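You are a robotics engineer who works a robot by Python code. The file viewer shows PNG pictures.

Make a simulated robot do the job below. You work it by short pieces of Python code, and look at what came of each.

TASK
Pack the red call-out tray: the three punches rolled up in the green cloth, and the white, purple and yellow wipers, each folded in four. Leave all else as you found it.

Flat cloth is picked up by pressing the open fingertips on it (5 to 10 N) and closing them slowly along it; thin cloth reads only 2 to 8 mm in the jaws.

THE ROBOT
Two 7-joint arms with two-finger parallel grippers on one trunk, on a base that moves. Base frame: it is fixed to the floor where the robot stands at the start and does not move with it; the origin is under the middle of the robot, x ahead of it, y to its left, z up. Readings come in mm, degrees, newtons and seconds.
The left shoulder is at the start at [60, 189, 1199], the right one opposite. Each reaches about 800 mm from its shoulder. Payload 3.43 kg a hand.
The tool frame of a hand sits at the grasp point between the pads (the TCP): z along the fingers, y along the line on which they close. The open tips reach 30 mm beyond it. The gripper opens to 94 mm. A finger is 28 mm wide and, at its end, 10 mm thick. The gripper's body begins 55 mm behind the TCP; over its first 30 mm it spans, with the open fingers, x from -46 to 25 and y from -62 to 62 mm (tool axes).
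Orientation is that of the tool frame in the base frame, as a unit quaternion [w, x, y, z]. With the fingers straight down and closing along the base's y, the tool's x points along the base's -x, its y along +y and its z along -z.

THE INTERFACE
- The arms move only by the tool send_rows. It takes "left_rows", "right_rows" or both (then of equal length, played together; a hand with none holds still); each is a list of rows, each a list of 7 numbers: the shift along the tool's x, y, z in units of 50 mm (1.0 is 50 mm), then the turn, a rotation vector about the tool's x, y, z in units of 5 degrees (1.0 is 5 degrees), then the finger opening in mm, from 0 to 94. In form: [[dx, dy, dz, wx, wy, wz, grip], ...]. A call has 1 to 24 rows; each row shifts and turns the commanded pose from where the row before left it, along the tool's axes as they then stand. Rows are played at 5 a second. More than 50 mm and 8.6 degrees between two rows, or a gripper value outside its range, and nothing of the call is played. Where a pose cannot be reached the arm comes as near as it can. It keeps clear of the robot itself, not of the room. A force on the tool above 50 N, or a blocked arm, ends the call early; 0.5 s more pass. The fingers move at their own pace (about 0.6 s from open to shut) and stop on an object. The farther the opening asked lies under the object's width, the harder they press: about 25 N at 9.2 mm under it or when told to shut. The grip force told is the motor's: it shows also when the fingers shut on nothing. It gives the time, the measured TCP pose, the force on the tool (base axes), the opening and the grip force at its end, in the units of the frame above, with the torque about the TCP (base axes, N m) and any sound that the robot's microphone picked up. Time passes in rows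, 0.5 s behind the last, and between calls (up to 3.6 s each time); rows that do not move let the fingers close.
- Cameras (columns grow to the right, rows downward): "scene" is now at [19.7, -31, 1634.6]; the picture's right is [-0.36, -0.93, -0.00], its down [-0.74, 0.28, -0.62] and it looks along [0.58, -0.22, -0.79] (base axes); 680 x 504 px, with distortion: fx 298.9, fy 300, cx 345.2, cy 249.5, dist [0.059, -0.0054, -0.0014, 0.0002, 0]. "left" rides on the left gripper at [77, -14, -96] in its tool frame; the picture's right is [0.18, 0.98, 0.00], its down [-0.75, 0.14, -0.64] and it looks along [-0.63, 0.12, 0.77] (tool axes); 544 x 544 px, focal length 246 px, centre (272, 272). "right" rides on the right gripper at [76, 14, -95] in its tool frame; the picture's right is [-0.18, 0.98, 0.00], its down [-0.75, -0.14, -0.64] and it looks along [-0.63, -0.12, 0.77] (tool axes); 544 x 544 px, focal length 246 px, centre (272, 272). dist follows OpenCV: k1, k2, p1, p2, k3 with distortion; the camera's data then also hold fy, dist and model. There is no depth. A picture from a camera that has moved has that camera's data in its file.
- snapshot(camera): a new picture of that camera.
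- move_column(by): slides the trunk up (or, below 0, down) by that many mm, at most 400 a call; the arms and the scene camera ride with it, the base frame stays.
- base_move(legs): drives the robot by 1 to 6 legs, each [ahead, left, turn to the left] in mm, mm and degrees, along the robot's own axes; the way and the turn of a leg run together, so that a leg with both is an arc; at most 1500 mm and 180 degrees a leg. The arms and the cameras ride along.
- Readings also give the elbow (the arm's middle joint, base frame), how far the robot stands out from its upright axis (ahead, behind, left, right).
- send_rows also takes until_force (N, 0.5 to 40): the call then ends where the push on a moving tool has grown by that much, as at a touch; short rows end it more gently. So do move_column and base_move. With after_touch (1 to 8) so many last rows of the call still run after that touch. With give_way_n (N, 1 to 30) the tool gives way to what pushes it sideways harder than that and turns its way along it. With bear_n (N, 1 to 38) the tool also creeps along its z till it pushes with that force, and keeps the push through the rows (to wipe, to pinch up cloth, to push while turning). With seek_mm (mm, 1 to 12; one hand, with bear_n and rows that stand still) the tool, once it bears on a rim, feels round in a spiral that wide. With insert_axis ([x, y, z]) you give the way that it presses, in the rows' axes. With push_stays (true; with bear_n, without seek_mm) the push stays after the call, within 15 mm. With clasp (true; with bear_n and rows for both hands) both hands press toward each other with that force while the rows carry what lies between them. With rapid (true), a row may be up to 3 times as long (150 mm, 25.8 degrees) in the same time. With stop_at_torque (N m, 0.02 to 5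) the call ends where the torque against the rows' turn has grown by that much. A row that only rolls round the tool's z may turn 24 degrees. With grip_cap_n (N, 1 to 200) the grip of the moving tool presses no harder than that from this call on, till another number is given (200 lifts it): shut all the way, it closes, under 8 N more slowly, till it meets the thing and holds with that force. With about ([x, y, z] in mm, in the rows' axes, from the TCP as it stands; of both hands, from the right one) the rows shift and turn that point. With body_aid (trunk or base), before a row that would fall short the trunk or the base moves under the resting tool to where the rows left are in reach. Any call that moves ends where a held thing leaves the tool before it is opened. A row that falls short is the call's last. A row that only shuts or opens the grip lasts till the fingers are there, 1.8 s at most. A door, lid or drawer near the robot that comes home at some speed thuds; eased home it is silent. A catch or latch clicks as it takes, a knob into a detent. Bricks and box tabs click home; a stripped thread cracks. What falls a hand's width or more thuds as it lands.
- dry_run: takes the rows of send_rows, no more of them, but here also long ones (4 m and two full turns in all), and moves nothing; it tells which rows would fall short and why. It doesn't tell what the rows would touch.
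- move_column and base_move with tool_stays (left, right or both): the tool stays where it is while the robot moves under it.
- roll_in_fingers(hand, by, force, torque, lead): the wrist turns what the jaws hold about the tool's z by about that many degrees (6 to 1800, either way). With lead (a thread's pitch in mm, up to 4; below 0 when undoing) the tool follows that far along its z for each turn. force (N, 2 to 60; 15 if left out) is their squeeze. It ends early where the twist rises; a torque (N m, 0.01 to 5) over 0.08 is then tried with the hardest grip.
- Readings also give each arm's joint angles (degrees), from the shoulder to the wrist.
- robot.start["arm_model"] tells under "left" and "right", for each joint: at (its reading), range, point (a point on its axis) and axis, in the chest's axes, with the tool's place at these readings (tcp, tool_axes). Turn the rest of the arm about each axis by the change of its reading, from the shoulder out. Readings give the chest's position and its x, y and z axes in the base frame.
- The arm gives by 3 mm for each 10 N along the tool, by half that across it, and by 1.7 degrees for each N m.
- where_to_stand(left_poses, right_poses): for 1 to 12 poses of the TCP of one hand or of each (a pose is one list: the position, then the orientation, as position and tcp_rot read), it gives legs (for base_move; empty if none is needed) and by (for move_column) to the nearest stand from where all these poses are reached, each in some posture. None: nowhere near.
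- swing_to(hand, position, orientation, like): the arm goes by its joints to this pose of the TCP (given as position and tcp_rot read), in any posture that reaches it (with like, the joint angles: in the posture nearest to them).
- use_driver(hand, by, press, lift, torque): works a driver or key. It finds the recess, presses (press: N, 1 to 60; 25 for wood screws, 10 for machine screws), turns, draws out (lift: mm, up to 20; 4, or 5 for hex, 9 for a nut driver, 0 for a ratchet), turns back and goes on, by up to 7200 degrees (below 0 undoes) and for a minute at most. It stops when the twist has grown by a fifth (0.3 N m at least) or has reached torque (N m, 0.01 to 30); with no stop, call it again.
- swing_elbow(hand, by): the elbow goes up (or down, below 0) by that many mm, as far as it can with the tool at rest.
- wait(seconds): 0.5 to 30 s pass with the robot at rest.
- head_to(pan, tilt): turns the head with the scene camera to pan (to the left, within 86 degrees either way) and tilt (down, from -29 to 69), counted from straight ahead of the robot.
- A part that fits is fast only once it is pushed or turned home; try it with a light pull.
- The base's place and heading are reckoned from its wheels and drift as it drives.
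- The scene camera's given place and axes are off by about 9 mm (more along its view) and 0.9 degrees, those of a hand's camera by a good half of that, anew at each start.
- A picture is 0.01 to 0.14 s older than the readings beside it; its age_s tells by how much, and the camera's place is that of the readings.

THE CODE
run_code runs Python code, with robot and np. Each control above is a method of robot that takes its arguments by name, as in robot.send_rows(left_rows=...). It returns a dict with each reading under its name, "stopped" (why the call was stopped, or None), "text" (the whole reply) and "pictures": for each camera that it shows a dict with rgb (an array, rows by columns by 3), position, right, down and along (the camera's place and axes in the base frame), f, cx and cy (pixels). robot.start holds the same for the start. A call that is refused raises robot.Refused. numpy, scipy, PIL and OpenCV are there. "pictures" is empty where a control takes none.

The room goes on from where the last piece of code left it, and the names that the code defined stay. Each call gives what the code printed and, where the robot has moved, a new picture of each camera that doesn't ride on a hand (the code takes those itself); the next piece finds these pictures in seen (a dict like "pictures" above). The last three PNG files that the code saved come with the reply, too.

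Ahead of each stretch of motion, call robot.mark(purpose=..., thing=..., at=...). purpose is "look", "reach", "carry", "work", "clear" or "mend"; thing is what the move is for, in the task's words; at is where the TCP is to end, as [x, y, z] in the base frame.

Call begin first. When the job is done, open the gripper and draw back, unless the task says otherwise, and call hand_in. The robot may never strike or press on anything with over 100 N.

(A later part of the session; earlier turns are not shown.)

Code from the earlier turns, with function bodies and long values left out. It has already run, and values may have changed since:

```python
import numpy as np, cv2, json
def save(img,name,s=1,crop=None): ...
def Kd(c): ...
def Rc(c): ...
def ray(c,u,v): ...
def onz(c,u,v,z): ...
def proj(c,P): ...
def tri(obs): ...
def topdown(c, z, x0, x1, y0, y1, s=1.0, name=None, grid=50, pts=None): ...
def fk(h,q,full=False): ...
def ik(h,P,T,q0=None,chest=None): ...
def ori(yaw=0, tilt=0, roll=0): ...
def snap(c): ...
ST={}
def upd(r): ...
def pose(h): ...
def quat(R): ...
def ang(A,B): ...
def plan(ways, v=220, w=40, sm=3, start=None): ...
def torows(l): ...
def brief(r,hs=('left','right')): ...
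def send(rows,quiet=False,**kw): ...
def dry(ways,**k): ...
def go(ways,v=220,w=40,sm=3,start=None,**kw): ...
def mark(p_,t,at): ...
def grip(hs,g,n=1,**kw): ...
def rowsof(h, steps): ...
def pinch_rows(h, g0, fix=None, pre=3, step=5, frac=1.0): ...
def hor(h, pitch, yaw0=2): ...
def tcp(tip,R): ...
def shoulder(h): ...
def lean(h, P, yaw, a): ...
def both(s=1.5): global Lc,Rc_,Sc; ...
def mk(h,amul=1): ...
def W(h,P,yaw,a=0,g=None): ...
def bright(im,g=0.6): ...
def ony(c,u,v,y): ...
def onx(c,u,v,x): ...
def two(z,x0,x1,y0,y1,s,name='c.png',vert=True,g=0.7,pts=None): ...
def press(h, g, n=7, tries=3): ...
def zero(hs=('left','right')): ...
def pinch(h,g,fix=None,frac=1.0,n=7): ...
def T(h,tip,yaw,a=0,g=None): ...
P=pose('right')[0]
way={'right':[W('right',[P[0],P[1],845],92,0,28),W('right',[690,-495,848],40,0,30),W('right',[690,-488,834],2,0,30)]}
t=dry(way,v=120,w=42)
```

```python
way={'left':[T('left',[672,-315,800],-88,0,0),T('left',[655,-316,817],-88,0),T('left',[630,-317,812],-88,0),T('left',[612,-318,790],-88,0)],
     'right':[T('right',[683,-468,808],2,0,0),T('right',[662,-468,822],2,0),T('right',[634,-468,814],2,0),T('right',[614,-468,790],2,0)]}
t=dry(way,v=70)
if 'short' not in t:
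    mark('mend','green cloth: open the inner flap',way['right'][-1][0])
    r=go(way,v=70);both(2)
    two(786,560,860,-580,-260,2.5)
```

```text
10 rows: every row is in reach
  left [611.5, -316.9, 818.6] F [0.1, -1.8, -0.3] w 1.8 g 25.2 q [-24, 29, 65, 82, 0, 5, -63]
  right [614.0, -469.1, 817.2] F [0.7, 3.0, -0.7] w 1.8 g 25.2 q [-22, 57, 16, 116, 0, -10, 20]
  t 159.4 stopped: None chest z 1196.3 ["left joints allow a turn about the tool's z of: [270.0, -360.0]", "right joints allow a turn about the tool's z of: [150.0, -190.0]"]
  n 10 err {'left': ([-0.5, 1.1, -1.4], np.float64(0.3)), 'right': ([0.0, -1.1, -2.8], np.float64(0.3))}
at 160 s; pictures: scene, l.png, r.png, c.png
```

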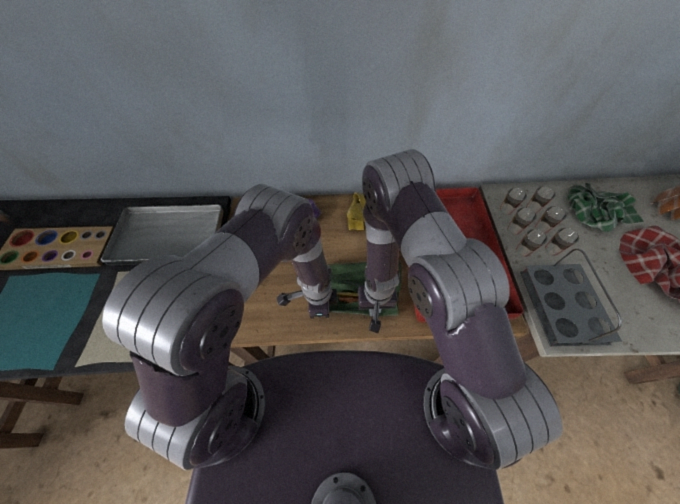

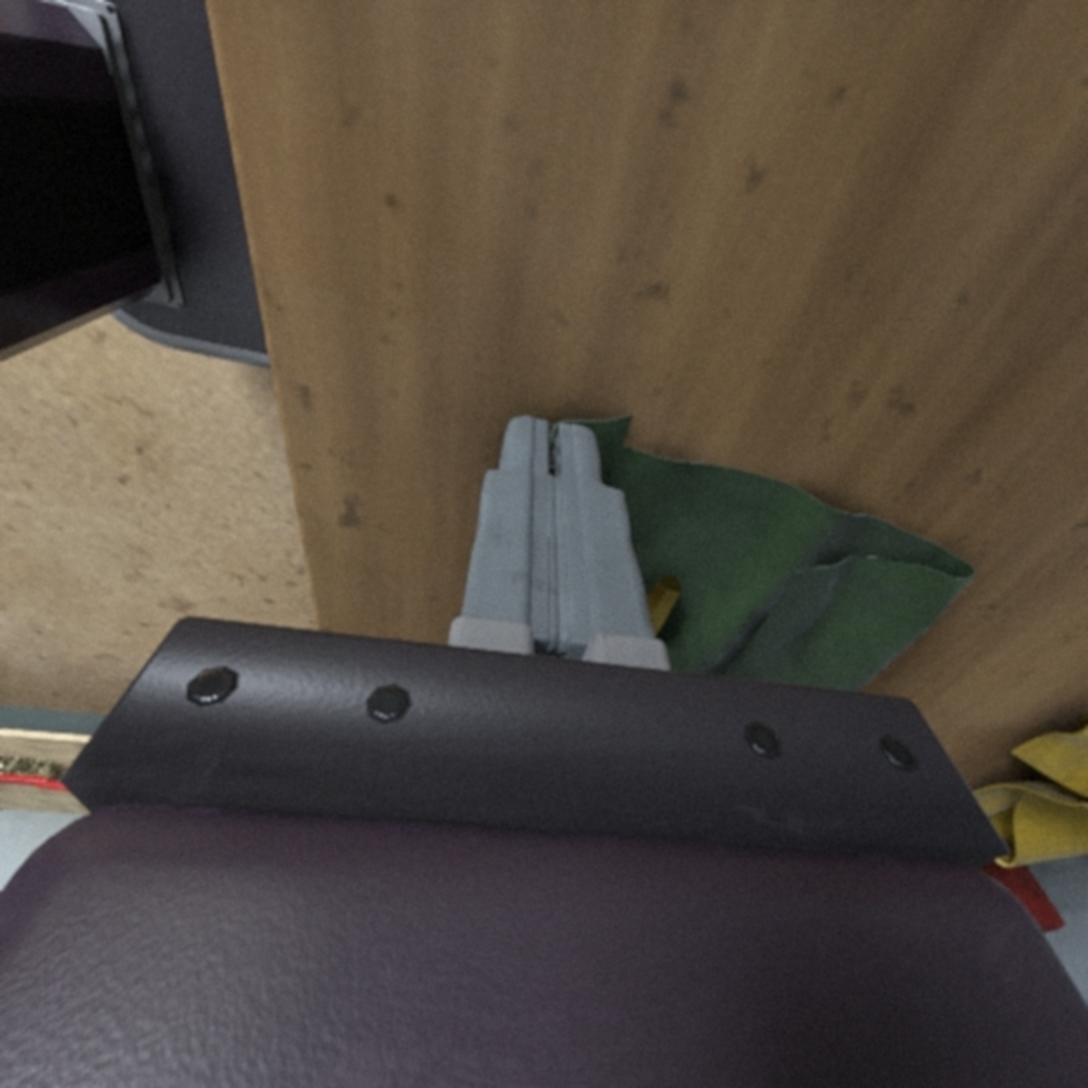

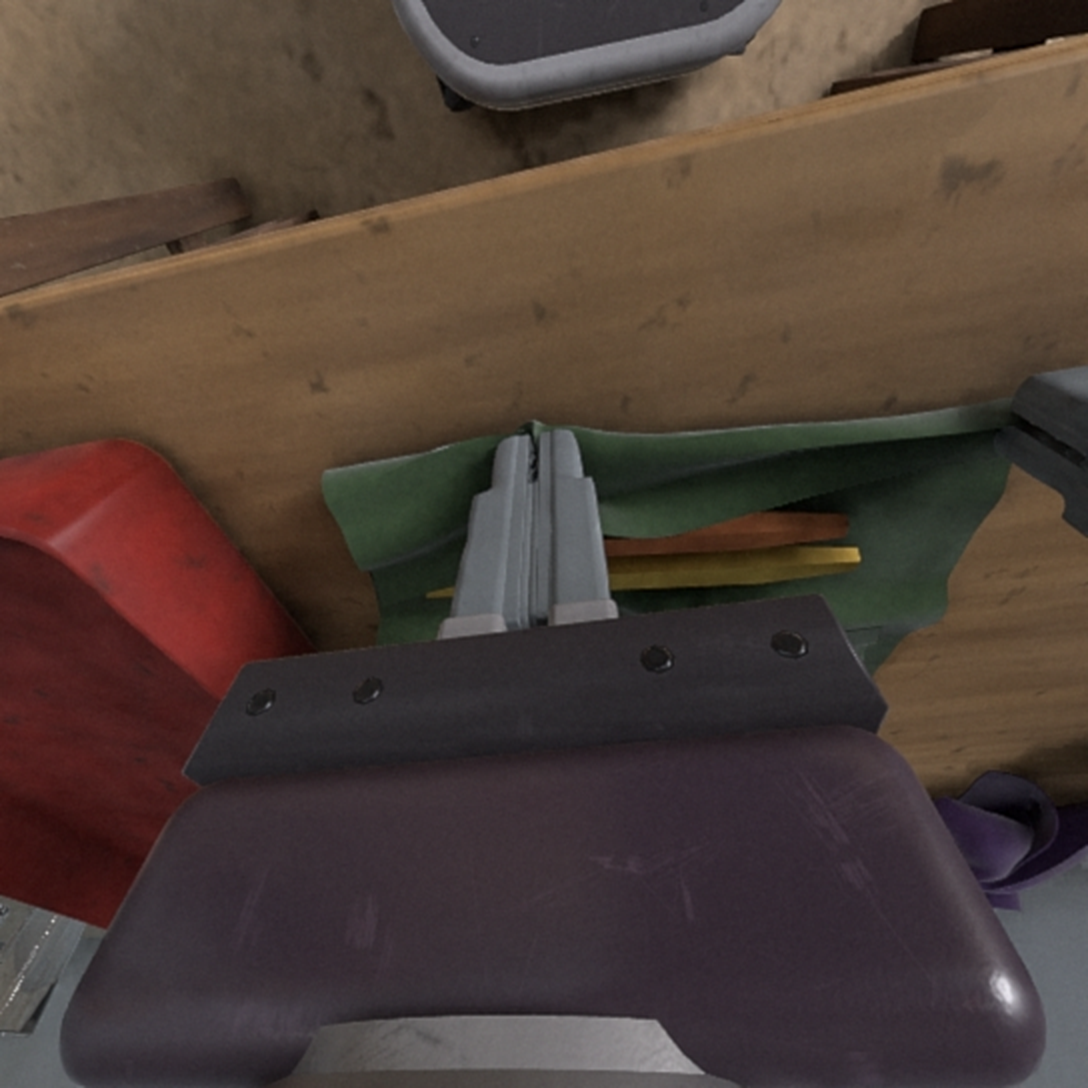

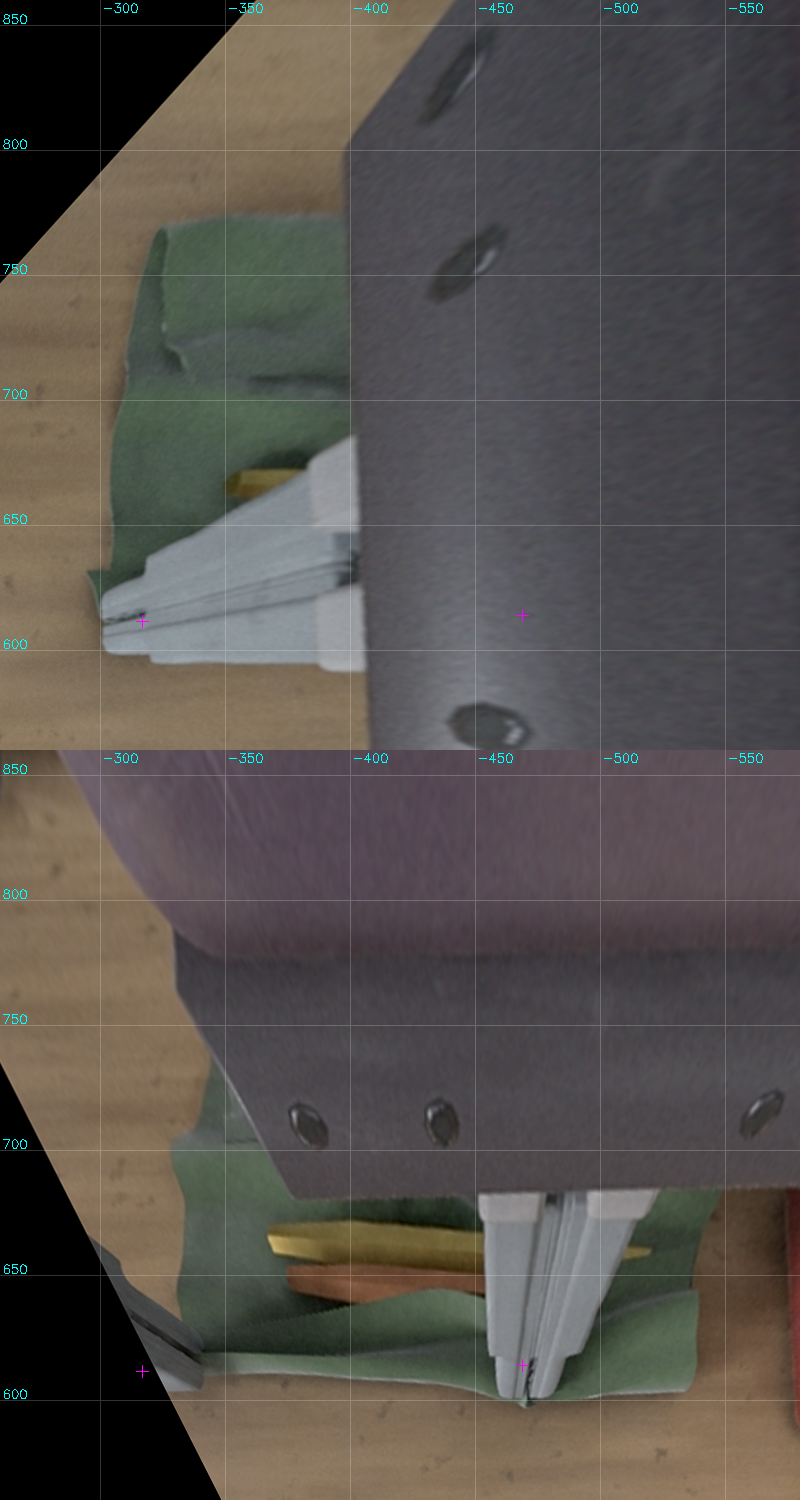

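```python
P=pose('right')[0]
r=go({'right':[W('right',P+[0,0,1],2,0,20),W('right',P+[-4,0,22],2,0,28),W('right',P+[5,-15,62],2,0,30)]},v=[40,80,150],sm=1)
R12=snap('right')
mark('mend','grey punch',[651,-803,816])
way={'right':[W('right',[635,-620,895],-20,0,32),W('right',[651,-803,885],-47.5,0,32),W('right',[651,-803,845],-47.5,0,32)]}
t=dry(way)
if 'short' not in t:
    r=go(way,v=[220,220,120]);both(2)
    topdown(dict(Rc_,rgb=bright(Rc_['rgb'])),791,560,760,-900,-700,4,'a.png',pts=[pose('right')[0]])
    topdown(dict(R12,rgb=bright(R12['rgb'])),787,560,860,-580,-260,3,'b.png')
    save(bright(Sc['rgb']),'s.png',5,(270,200,450,340))
```

```text
right [618.4, -484.7, 878.9] F [-0.8, 0.6, -2.4] w 28.6 g 0.0 q [-19, 46, 14, 124, 2, -4, 14]
  t 160.9 stopped: None chest z 1196.2 ["right joints allow a turn about the tool's z of: [320.0, -180.0]"]
  n 4 err {'right': ([-0.6, -0.6, -0.3], np.float64(0.2))}
11 rows: right hand would fall short: row 6 (row 6: the arm can't take that pose from this posture; short by 18.0 mm and 3.0 degrees; another posture of the arm reaches the last pose; with body_aid the robot looks for a place from which the rows are in reach)
at 161 s; pictures: scene
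```

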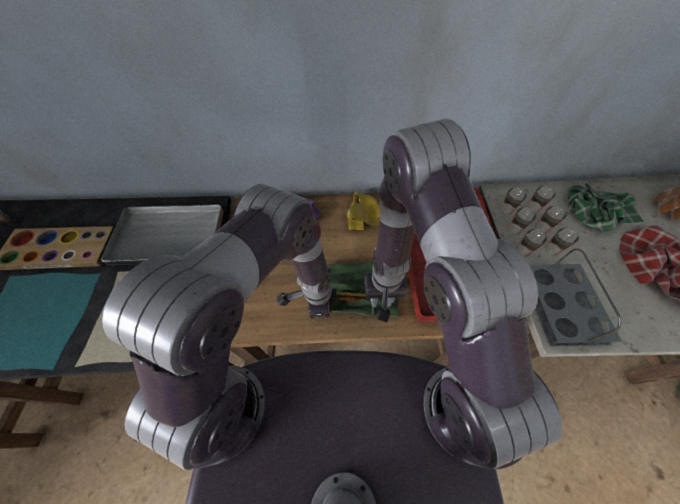

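```python
def first_ok(cands,**k):
    for w_ in cands:
        if 'short' not in dry(w_,**k): return w_
    raise RuntimeError('none')
way=first_ok([{'right':[W('right',[x,-620,z],-20,0,32),W('right',[651,-803,885],-47.5,0,32),W('right',[651,-803,845],-47.5,0,32)]} for x,z in [(680,895),(660,905),(700,890)]])
r=go(way,v=[220,220,120]);both(2)
topdown(dict(Rc_,rgb=bright(Rc_['rgb'])),791,560,760,-900,-700,4,'a.png',pts=[pose('right')[0]])
topdown(dict(R12,rgb=bright(R12['rgb'])),787,560,860,-580,-260,3,'b.png')
save(bright(Sc['rgb']),'s.png',5,(270,200,450,340))
```

```text
11 rows: right hand would fall short: row 4, 5, 7, 8 (row 4: the arm can't take that pose from this posture; short by 21.0 mm and 3.0 degrees; another posture of the arm reaches the last pose; with body_aid the robot looks for a place from which the rows are in reach)
11 rows: every row is in reach
  right [651.3, -615.8, 899.7] F [-0.7, 0.5, -3.4] w 31.7 g 0.1 q [7, 56, -9, 133, 71, 0, -59]
  t 164.2 stopped: None chest z 1203.4 ['right hand out of reach, approached as far as the arm can: row 5 (row 5: joint 5 at its end (1 is at the shoulder); short by 20.0 mm and 3.0 degrees)', "right joints allow a turn about the tool's z of: [320.0, -30.0]"]
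  n 12 err {'right': ([0.3, 187.2, 54.7], np.float64(28.0))}
at 164 s; pictures: scene, a.png, b.png, s.png
```

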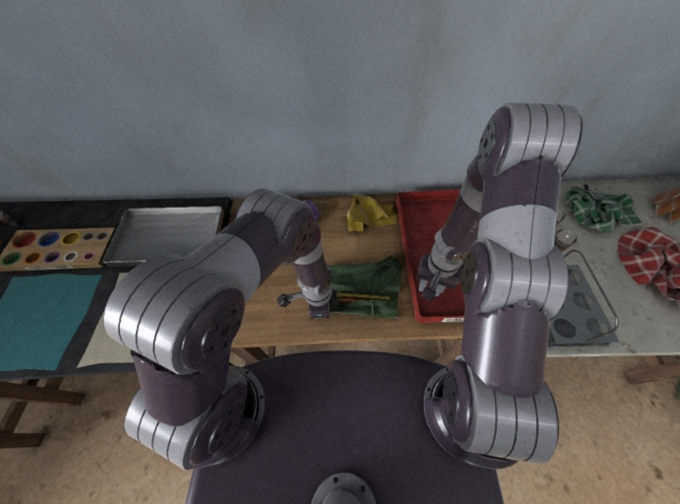

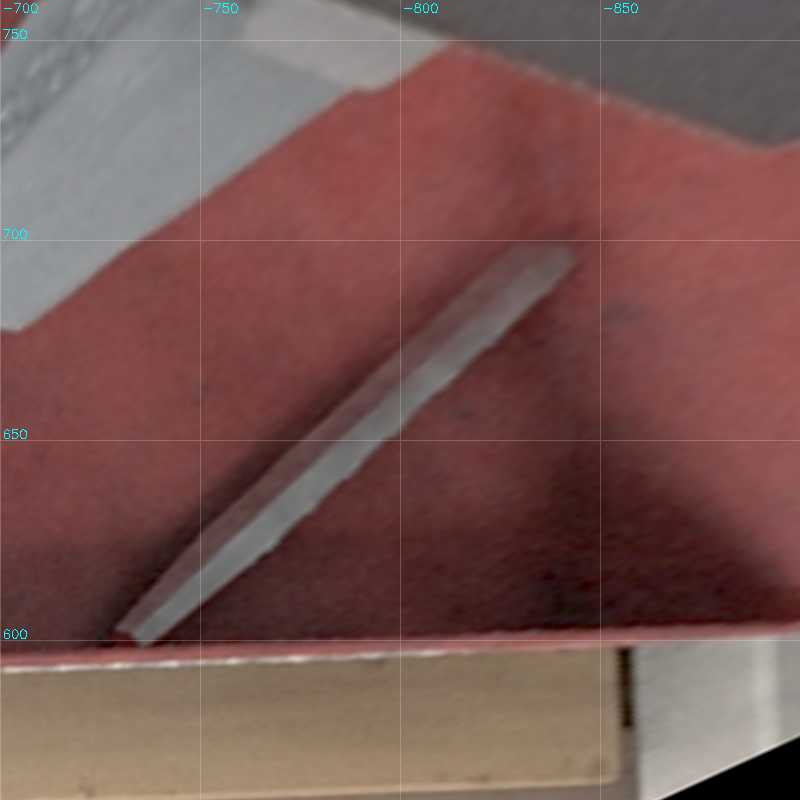

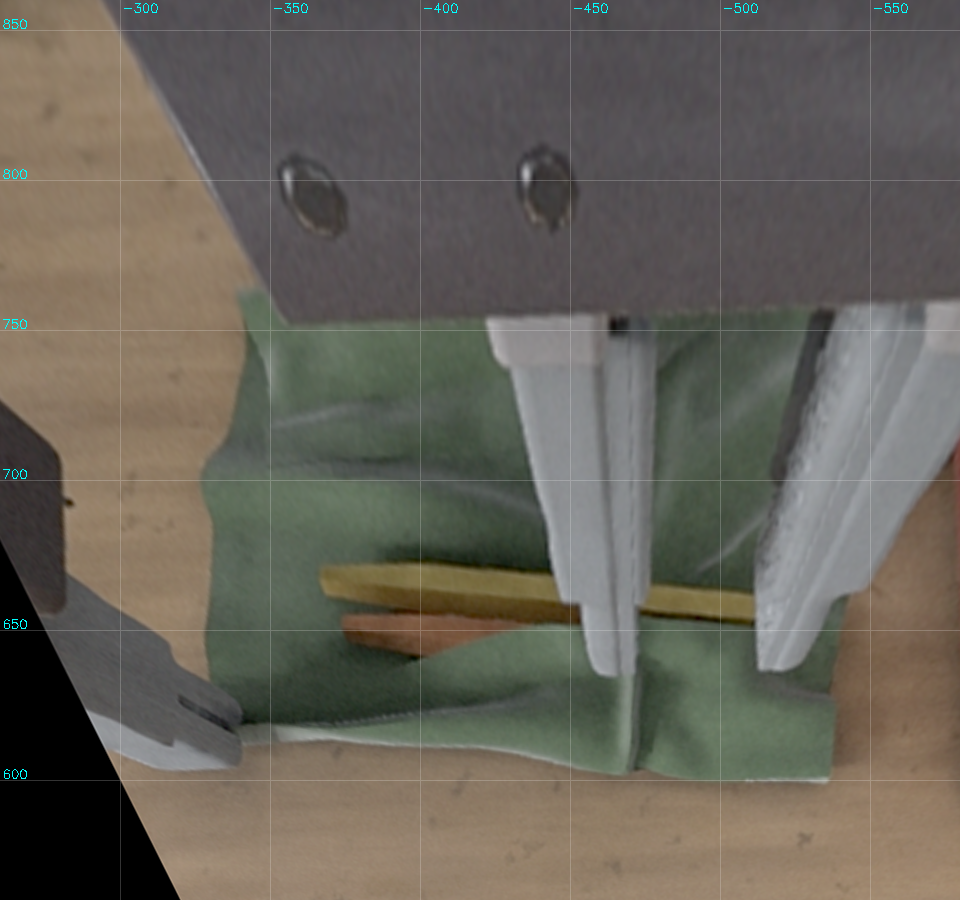

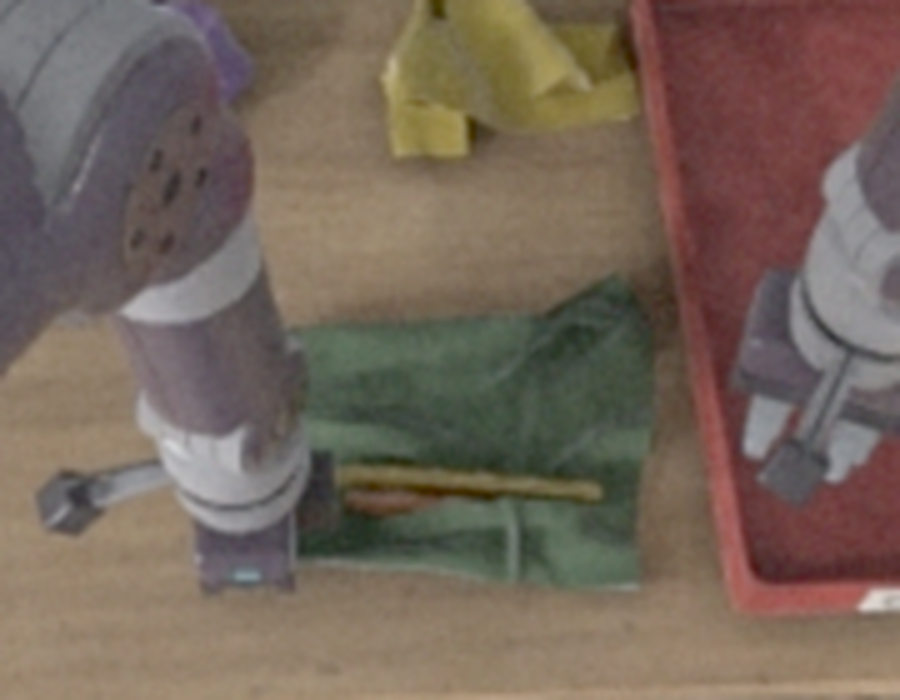

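```python
def chest(): return np.array(ST['chest position'])
def jpath(h,q1):
    q0=np.array(ST[h+'_joint angles']);return np.array([fk(h,q0+(q1-q0)*t)[0]+chest() for t in np.linspace(0,1,9)]).round()
Pt=[651,-803,895];Rt=ori(-47.5)
q1,e=ik('right',Pt,Rt,np.array([37,25,45,85,0,25,10.]),chest());print(q1,e);print(jpath('right',q1))
r=upd(robot.swing_to(hand='right',position=Pt,orientation=quat(Rt),like=[float(x) for x in q1]));brief(r)
both(2)
topdown(dict(Rc_,rgb=bright(Rc_['rgb'])),791,560,760,-900,-700,4,'a.png',pts=[pose('right')[0]])
```

```text
[36.9 32.2 45.7 80.2 -0.  22.  10.6] 0.0
[[ 652. -613.  902.]
 [ 669. -628.  901.]
 [ 681. -645.  900.]
 [ 688. -666.  900.]
 [ 690. -689.  899.]
 [ 687. -714.  898.]
 [ 680. -742.  897.]
 [ 667. -772.  896.]
 [ 651. -803.  895.]]
  left [611.7, -317.7, 818.7] F [-0.1, 0.1, -0.2] w 1.8 g 25.0 q [-24, 28, 65, 82, 0, 5, -63]
  right [651.4, -802.7, 895.2] F [-1.3, 0.8, -3.8] w 31.7 g 0.0 q [37, 59, -12, 118, 1, 15, 9]
  t 168.1 stopped: None chest z 1191.9 []
at 168 s; pictures: scene, l.png, r.png, a.png
```

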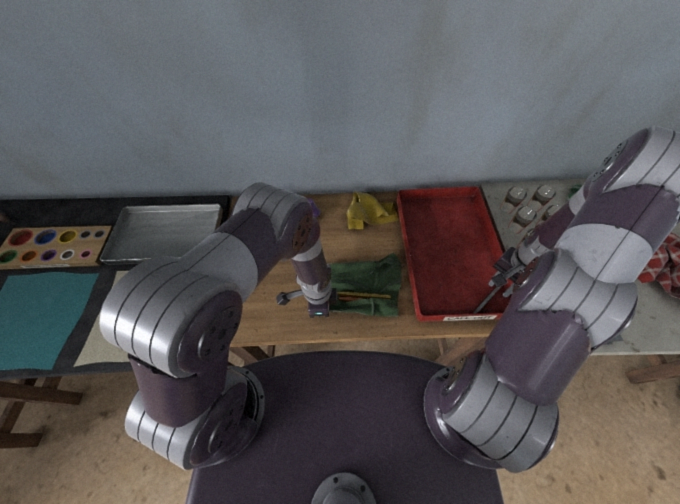

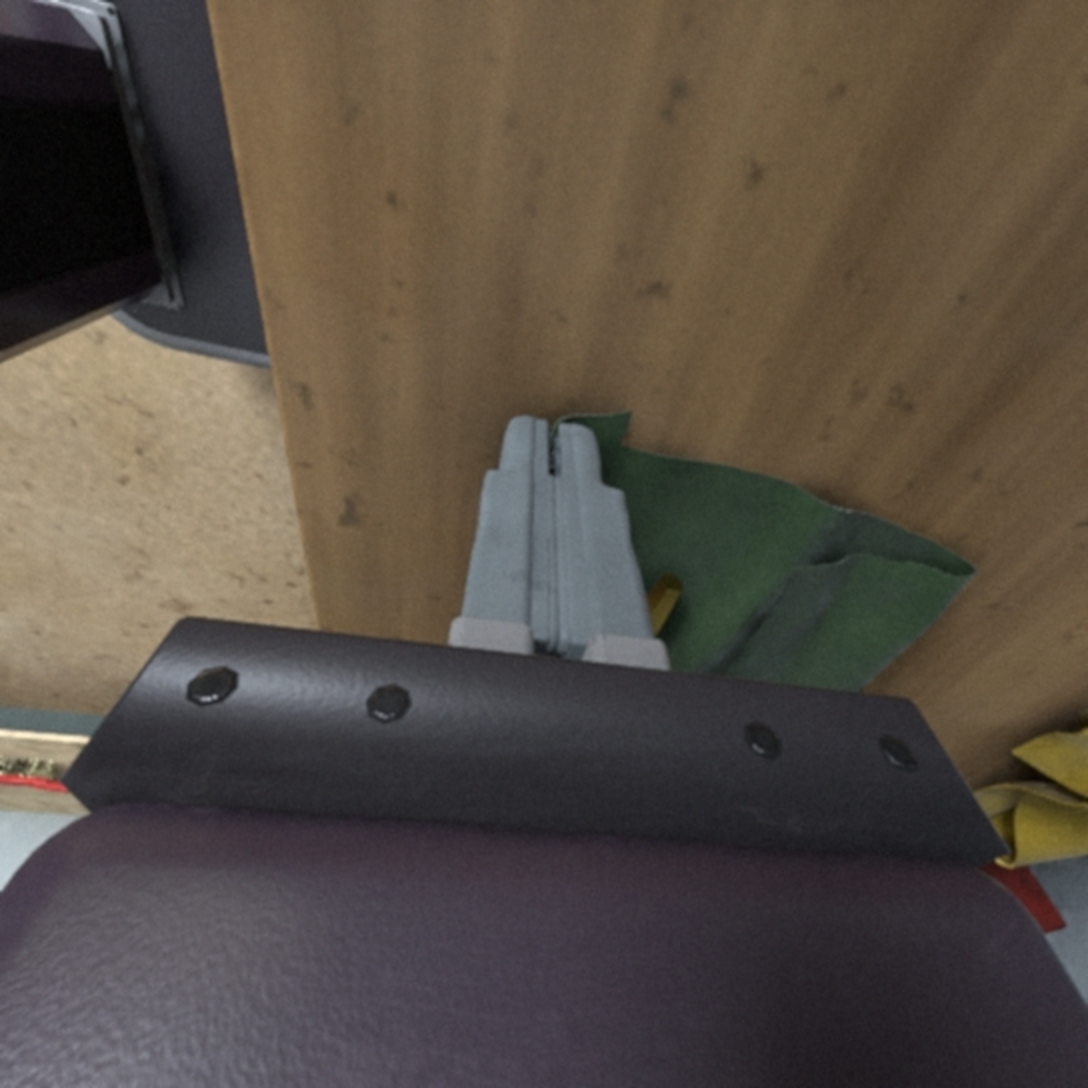

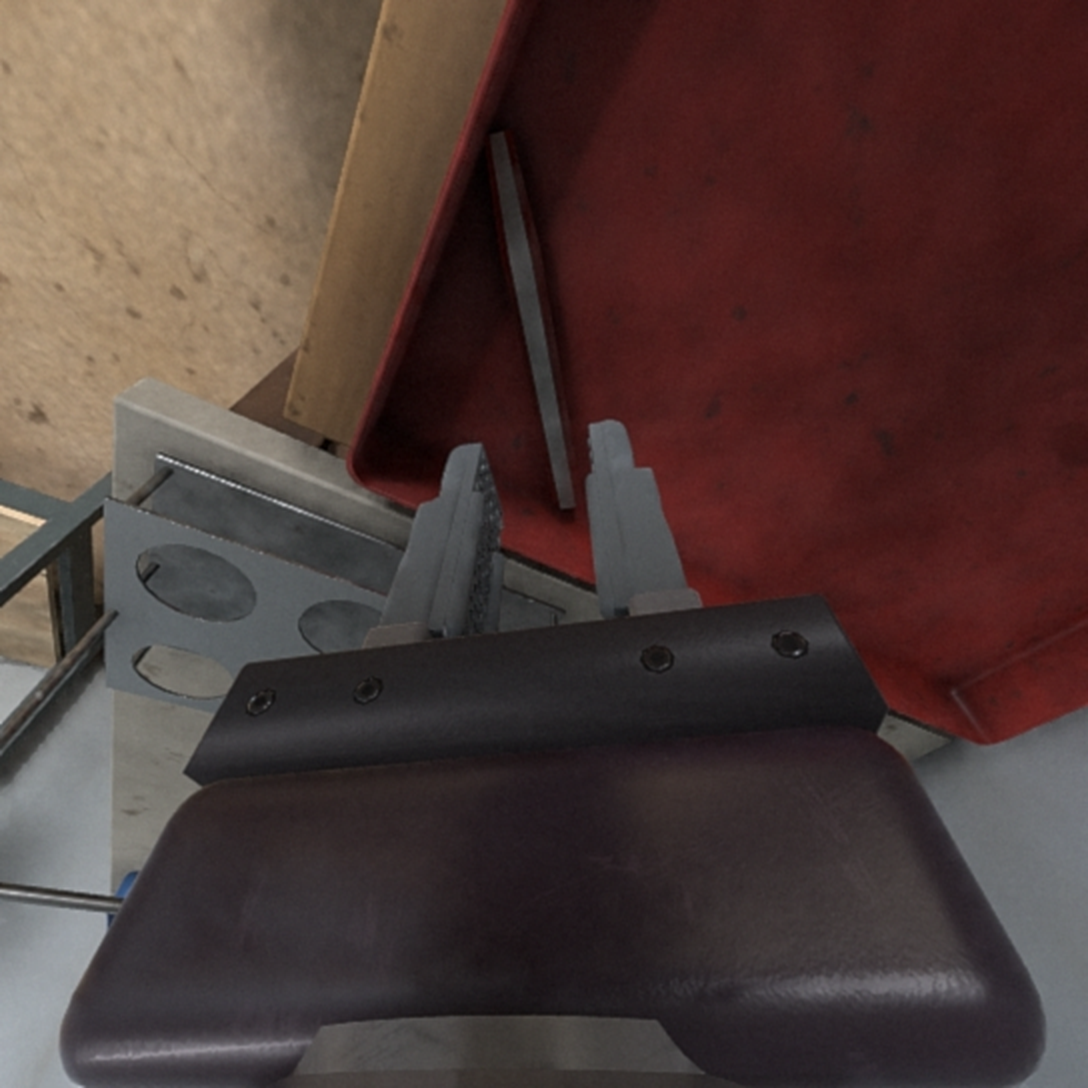

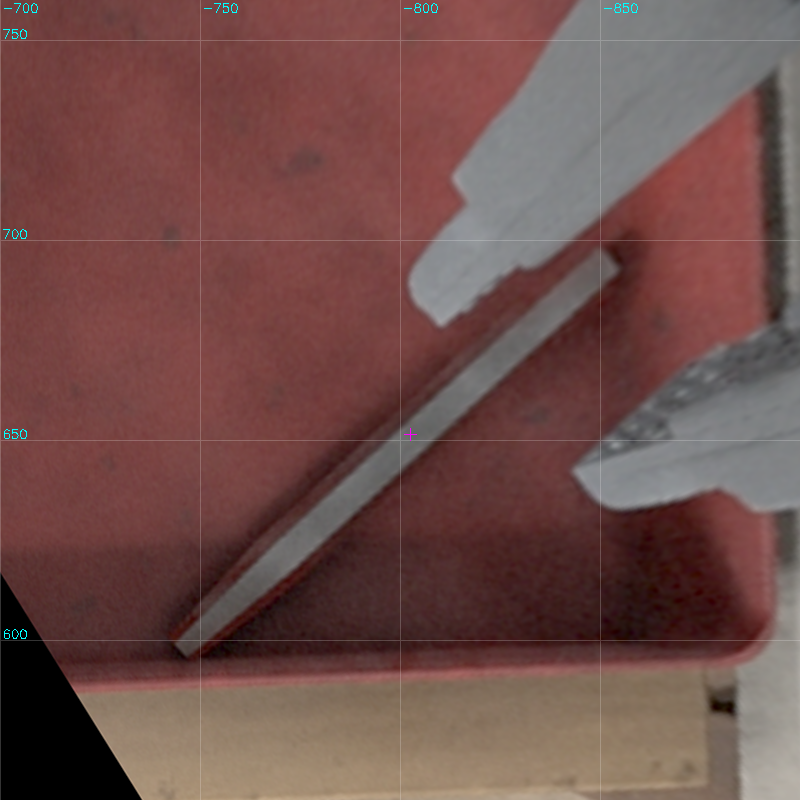

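```python
r=go({'right':[W('right',[651.5,-802.5,824],-47.5,0,32)]},v=120,sm=2)
r=go({'right':[W('right',[651.5,-802.5,808],-47.5,0,32)]},v=20,sm=1,until_force=2.5)
ZTRAY=pose('right')[0][2]
r=grip('right',0,1)
both(2)
```

```text
right [651.7, -803.3, 823.9] F [-1.2, 1.3, -3.6] w 31.7 g 0.1 q [36, 70, -8, 110, 0, 8, 11]
  t 169.9 stopped: None chest z 1191.9 ["right joints allow a turn about the tool's z of: [160.0, -190.0]"]
  n 4 err {'right': ([0.2, -0.8, -0.1], np.float64(0.1))}
  right [651.3, -802.6, 814.2] F [0.5, -0.4, 0.5] w 31.7 g 0.2 q [36, 71, -8, 109, 0, 8, 11]
  t 171.3 stopped: stopped in row 4 (right hand): the force on the tool changed by as much as was asked; the commanded pose now lies on the row's line, as far along as the tool got chest z 1191.8 ["right joints allow a turn about the tool's z of: [160.0, -190.0]", "stopped in row 4 (right hand): the force on the tool changed by as much as was asked; the commanded pose now lies on the row's line, as far along as the tool got"]
  n 4 err {'right': ([-0.2, -0.1, 6.2], np.float64(0.1))}
  right [652.1, -802.8, 814.1] F [0.4, -0.5, 0.6] w 14.3 g 25.0 q [36, 71, -8, 109, 0, 8, 11]
  t 171.9 stopped: None chest z 1191.8 ["right joints allow a turn about the tool's z of: [160.0, -190.0]"]
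at 172 s; pictures: scene, l.png, r.png
```

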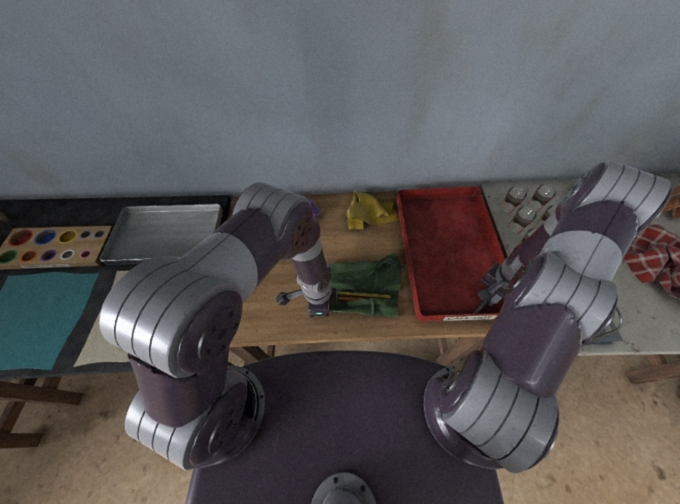

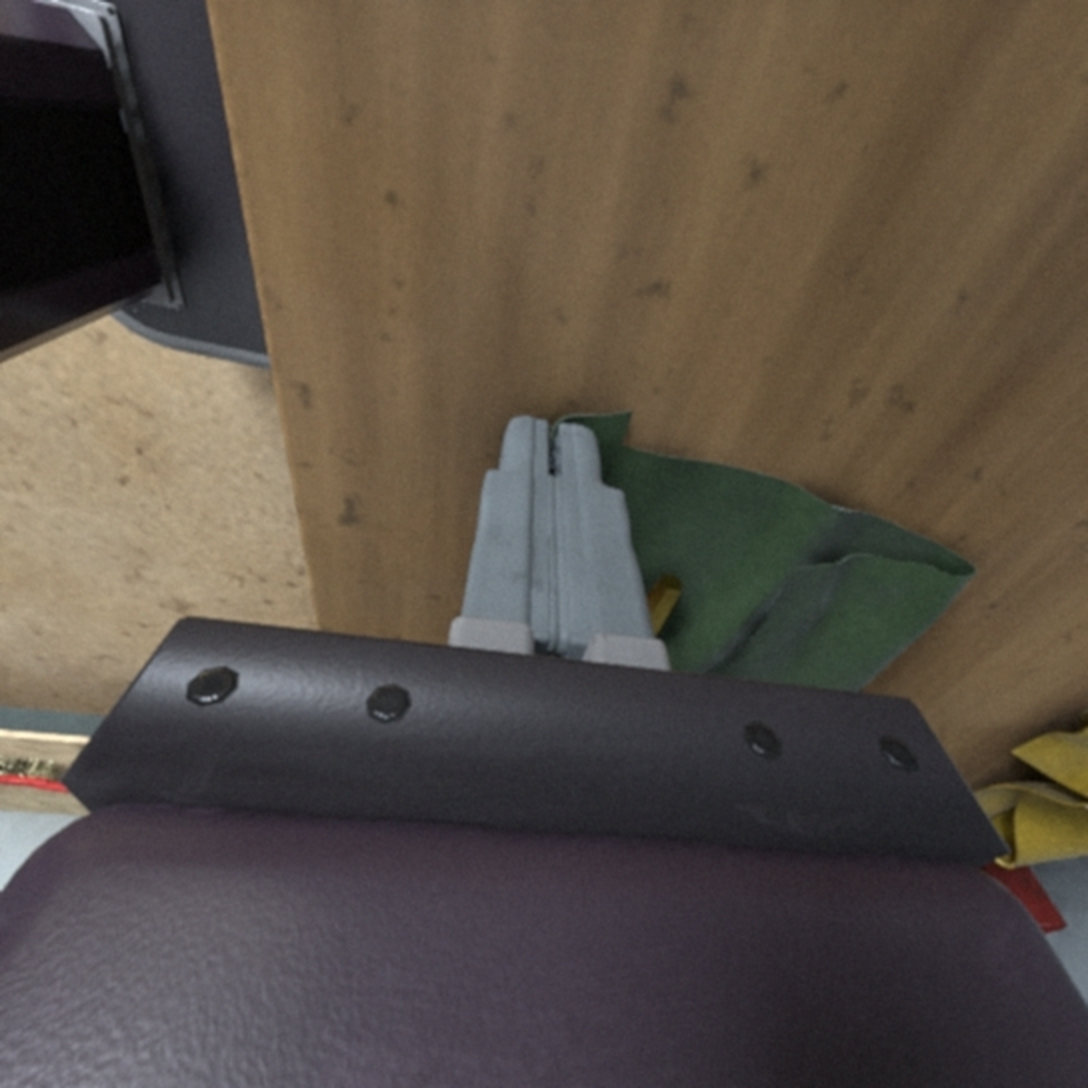

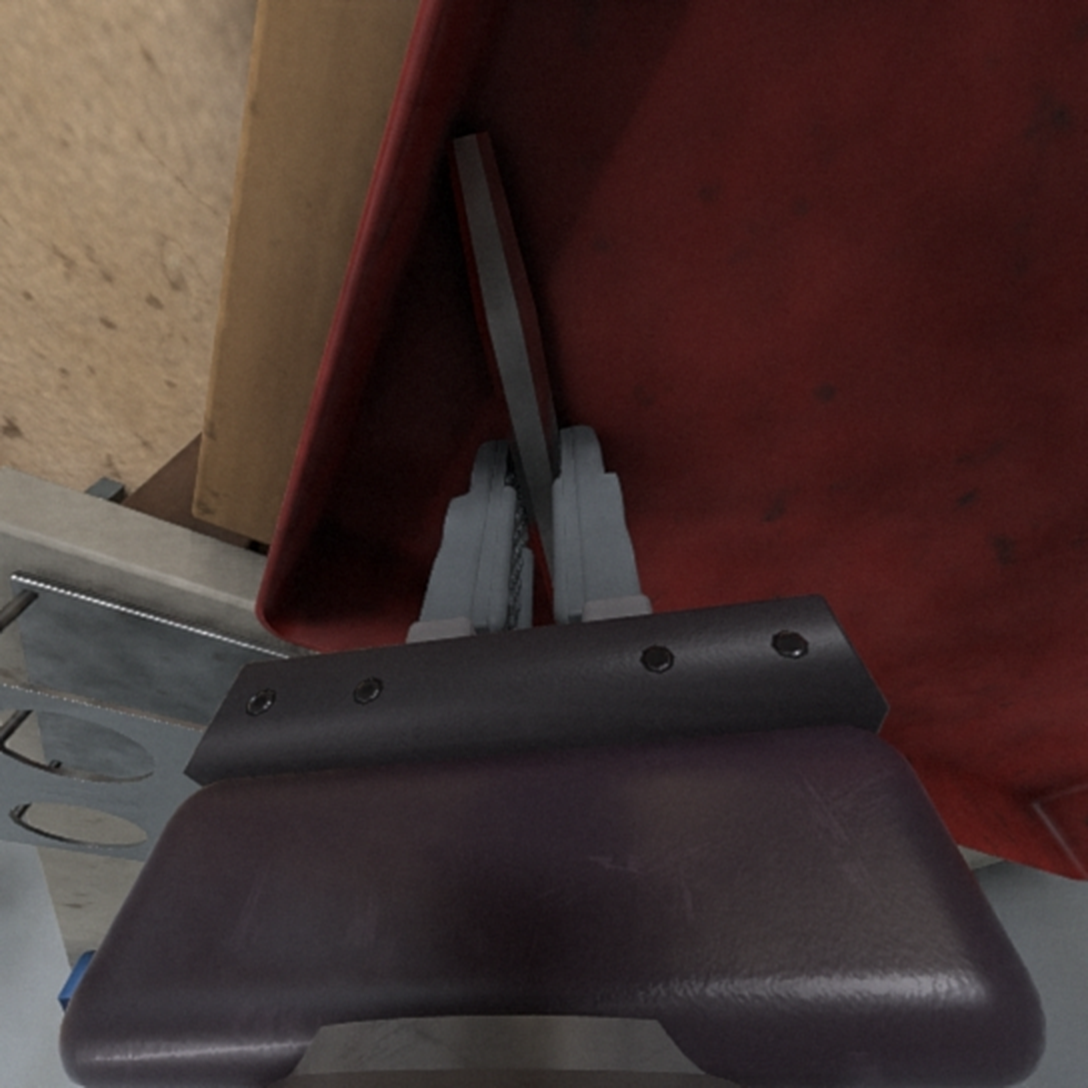

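```python
mark('mend','grey punch',[654,-431,822])
way={'right':[W('right',[655,-799,850],-47.5,0,0),W('right',[675,-785,892],-42,0,0),W('right',[730,-620,895],20,0,0),W('right',[705,-460,880],80,0,0),W('right',[655,-433,842],86.6,0,0)]}
t=dry(way,v=[120,150,220,220,120],w=42)
if 'short' not in t:
    r=go(way,v=[120,150,220,220,120],w=42);both(2)
    two(793,570,760,-580,-280,3)
```

```text
23 rows: every row is in reach
  right [653.6, -432.9, 839.9] F [1.2, -1.5, 1.5] w 14.3 g 25.5 q [-25, 61, 1, 117, -1, 2, -60]
  t 177.5 stopped: None chest z 1192.0 ["right joints allow a turn about the tool's z of: [120.0, -130.0]"]
  n 23 err {'right': ([-1.4, 0.1, -2.1], np.float64(0.3))}
at 178 s; pictures: scene, l.png, r.png, c.png
```

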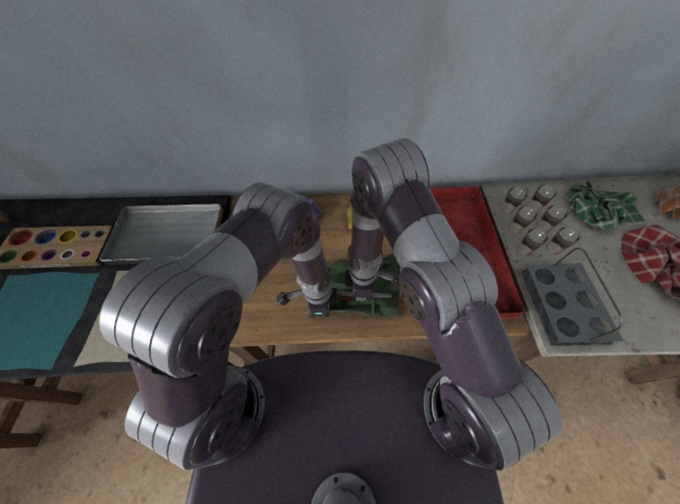

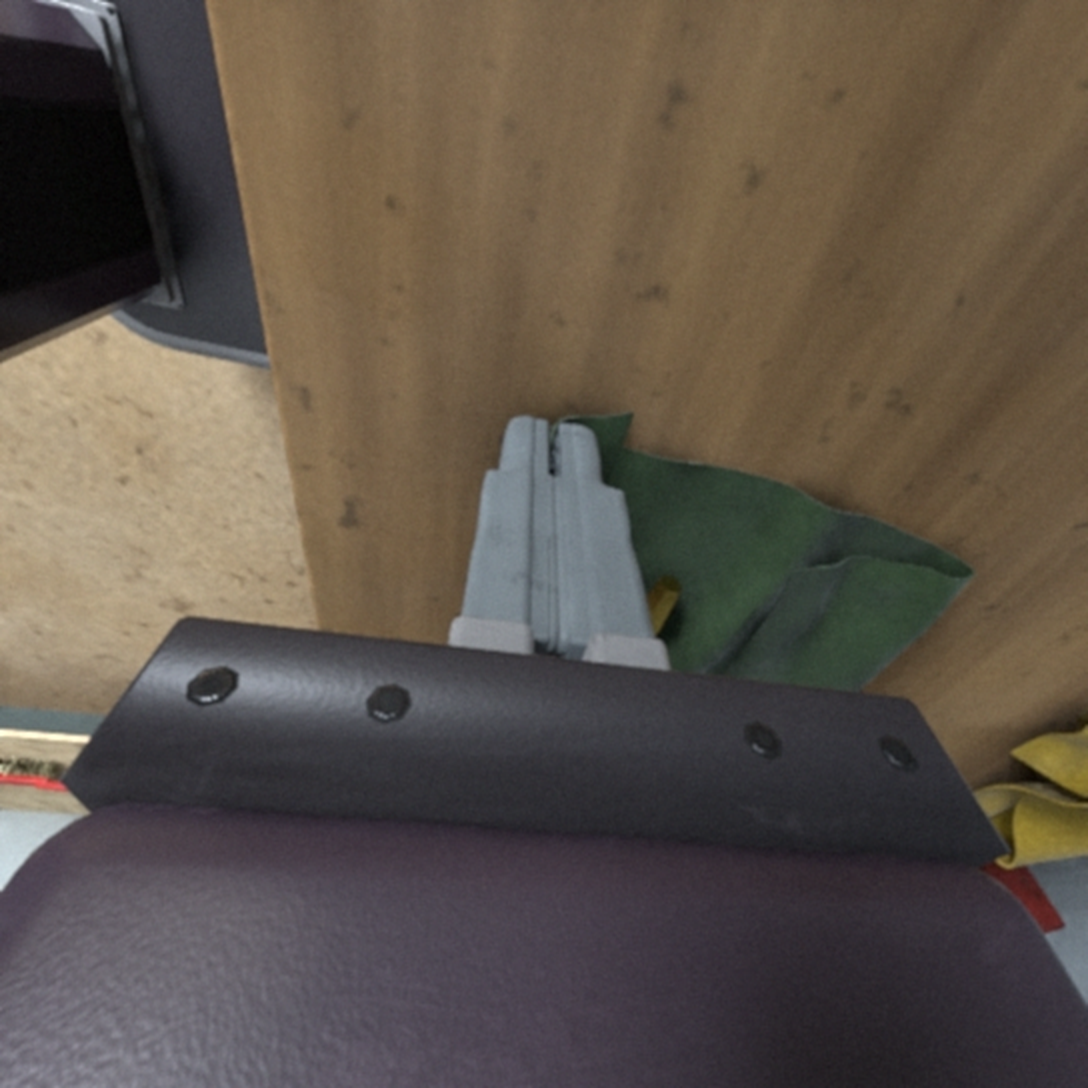

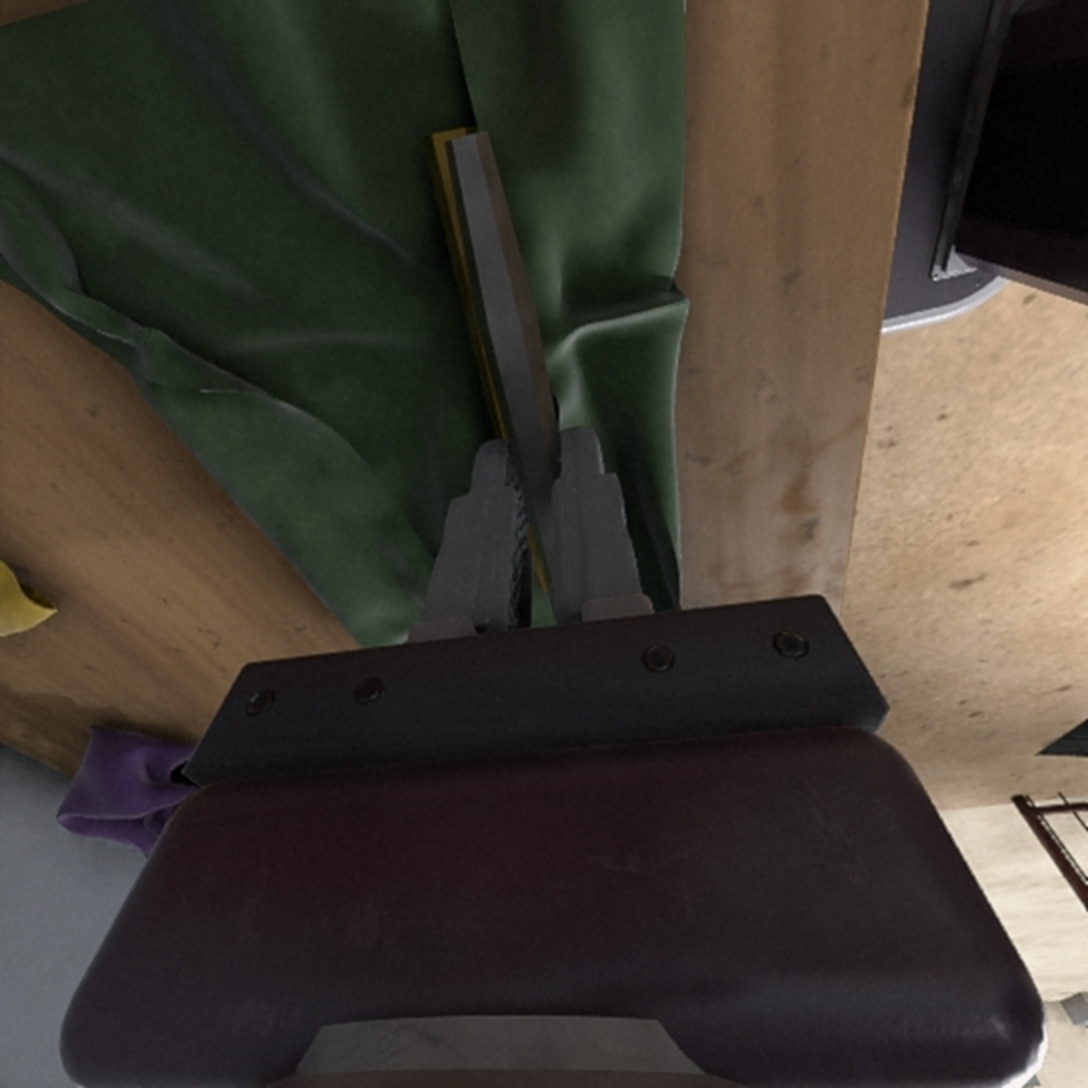

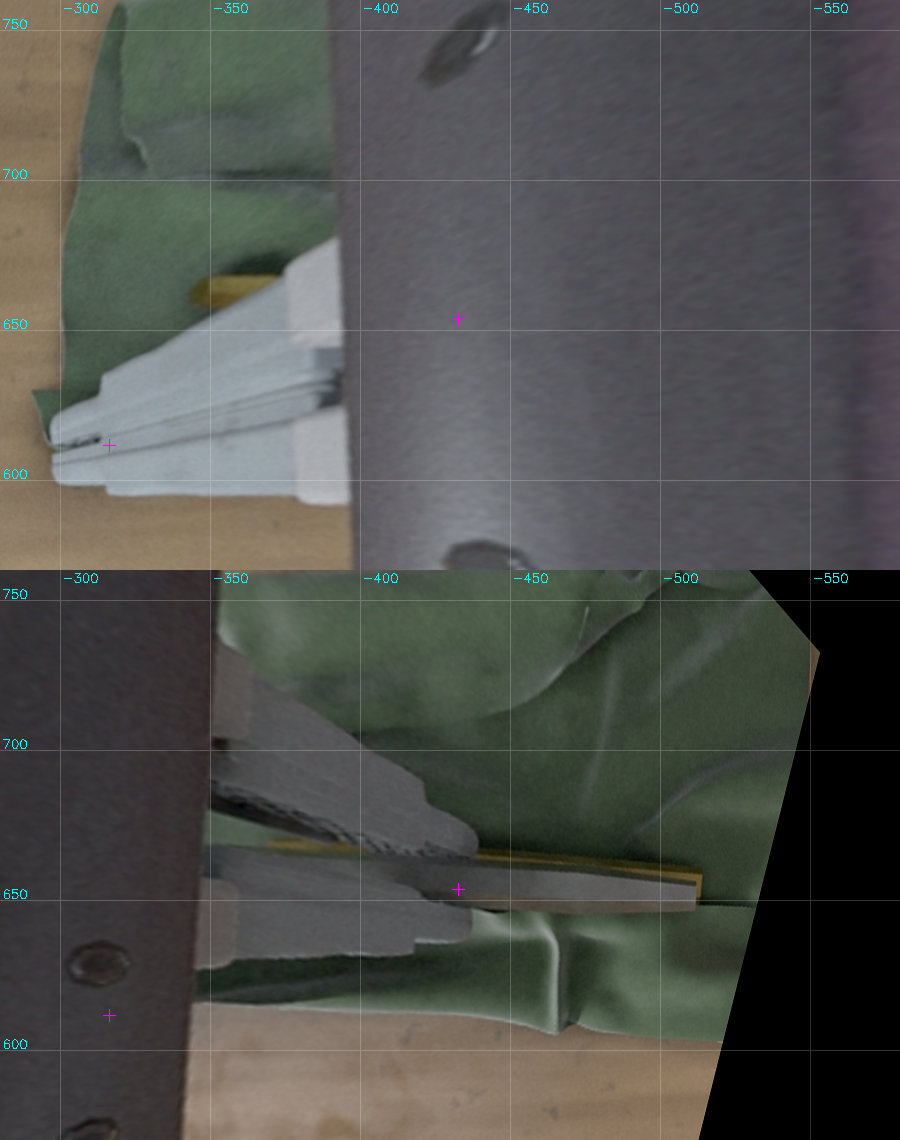

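```python
r=go({'right':[W('right',[653.3,-431,832],86.6,0,0),W('right',[653.3,-431,816],86.6,0,0)]},v=22,sm=1,until_force=2.0)
r=grip('right',22,1)
P=pose('right')[0]
r=go({'right':[W('right',P+[0,0,28],86.6,0,26),W('right',[630,-510,860],88,0,26)]},v=[100,160],sm=2)
both(2);two(790,570,860,-580,-280,2.5)
```

```text
right [652.4, -431.1, 824.8] F [0.2, 0.2, -0.3] w 14.3 g 25.2 q [-26, 62, 2, 114, -4, 1, -58]
  t 179.2 stopped: stopped in row 6 (right hand): the force on the tool changed by as much as was asked; the commanded pose now lies on the row's line, as far along as the tool got chest z 1191.9 ["right joints allow a turn about the tool's z of: [230.0, -270.0]", "stopped in row 6 (right hand): the force on the tool changed by as much as was asked; the commanded pose now lies on the row's line, as far along as the tool got"]
  n 6 err {'right': ([-0.9, -0.1, 8.8], np.float64(0.0))}
  right [652.6, -431.4, 824.4] F [0.0, 0.1, 1.0] w 22.2 g 0.6 q [-26, 63, 2, 114, -3, 1, -58]
  t 179.9 stopped: None chest z 1192.0 ["right joints allow a turn about the tool's z of: [230.0, -270.0]"]
  right [630.5, -509.4, 860.9] F [0.5, 0.5, 0.3] w 26.2 g 0.1 q [-13, 53, 7, 126, 0, -5, -75]
  t 181.6 stopped: None chest z 1192.0 ["right joints allow a turn about the tool's z of: [250.0, -260.0]"]
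  n 5 err {'right': ([0.5, 0.6, 0.9], np.float64(0.2))}
at 182 s; pictures: scene, l.png, r.png, c.png
```

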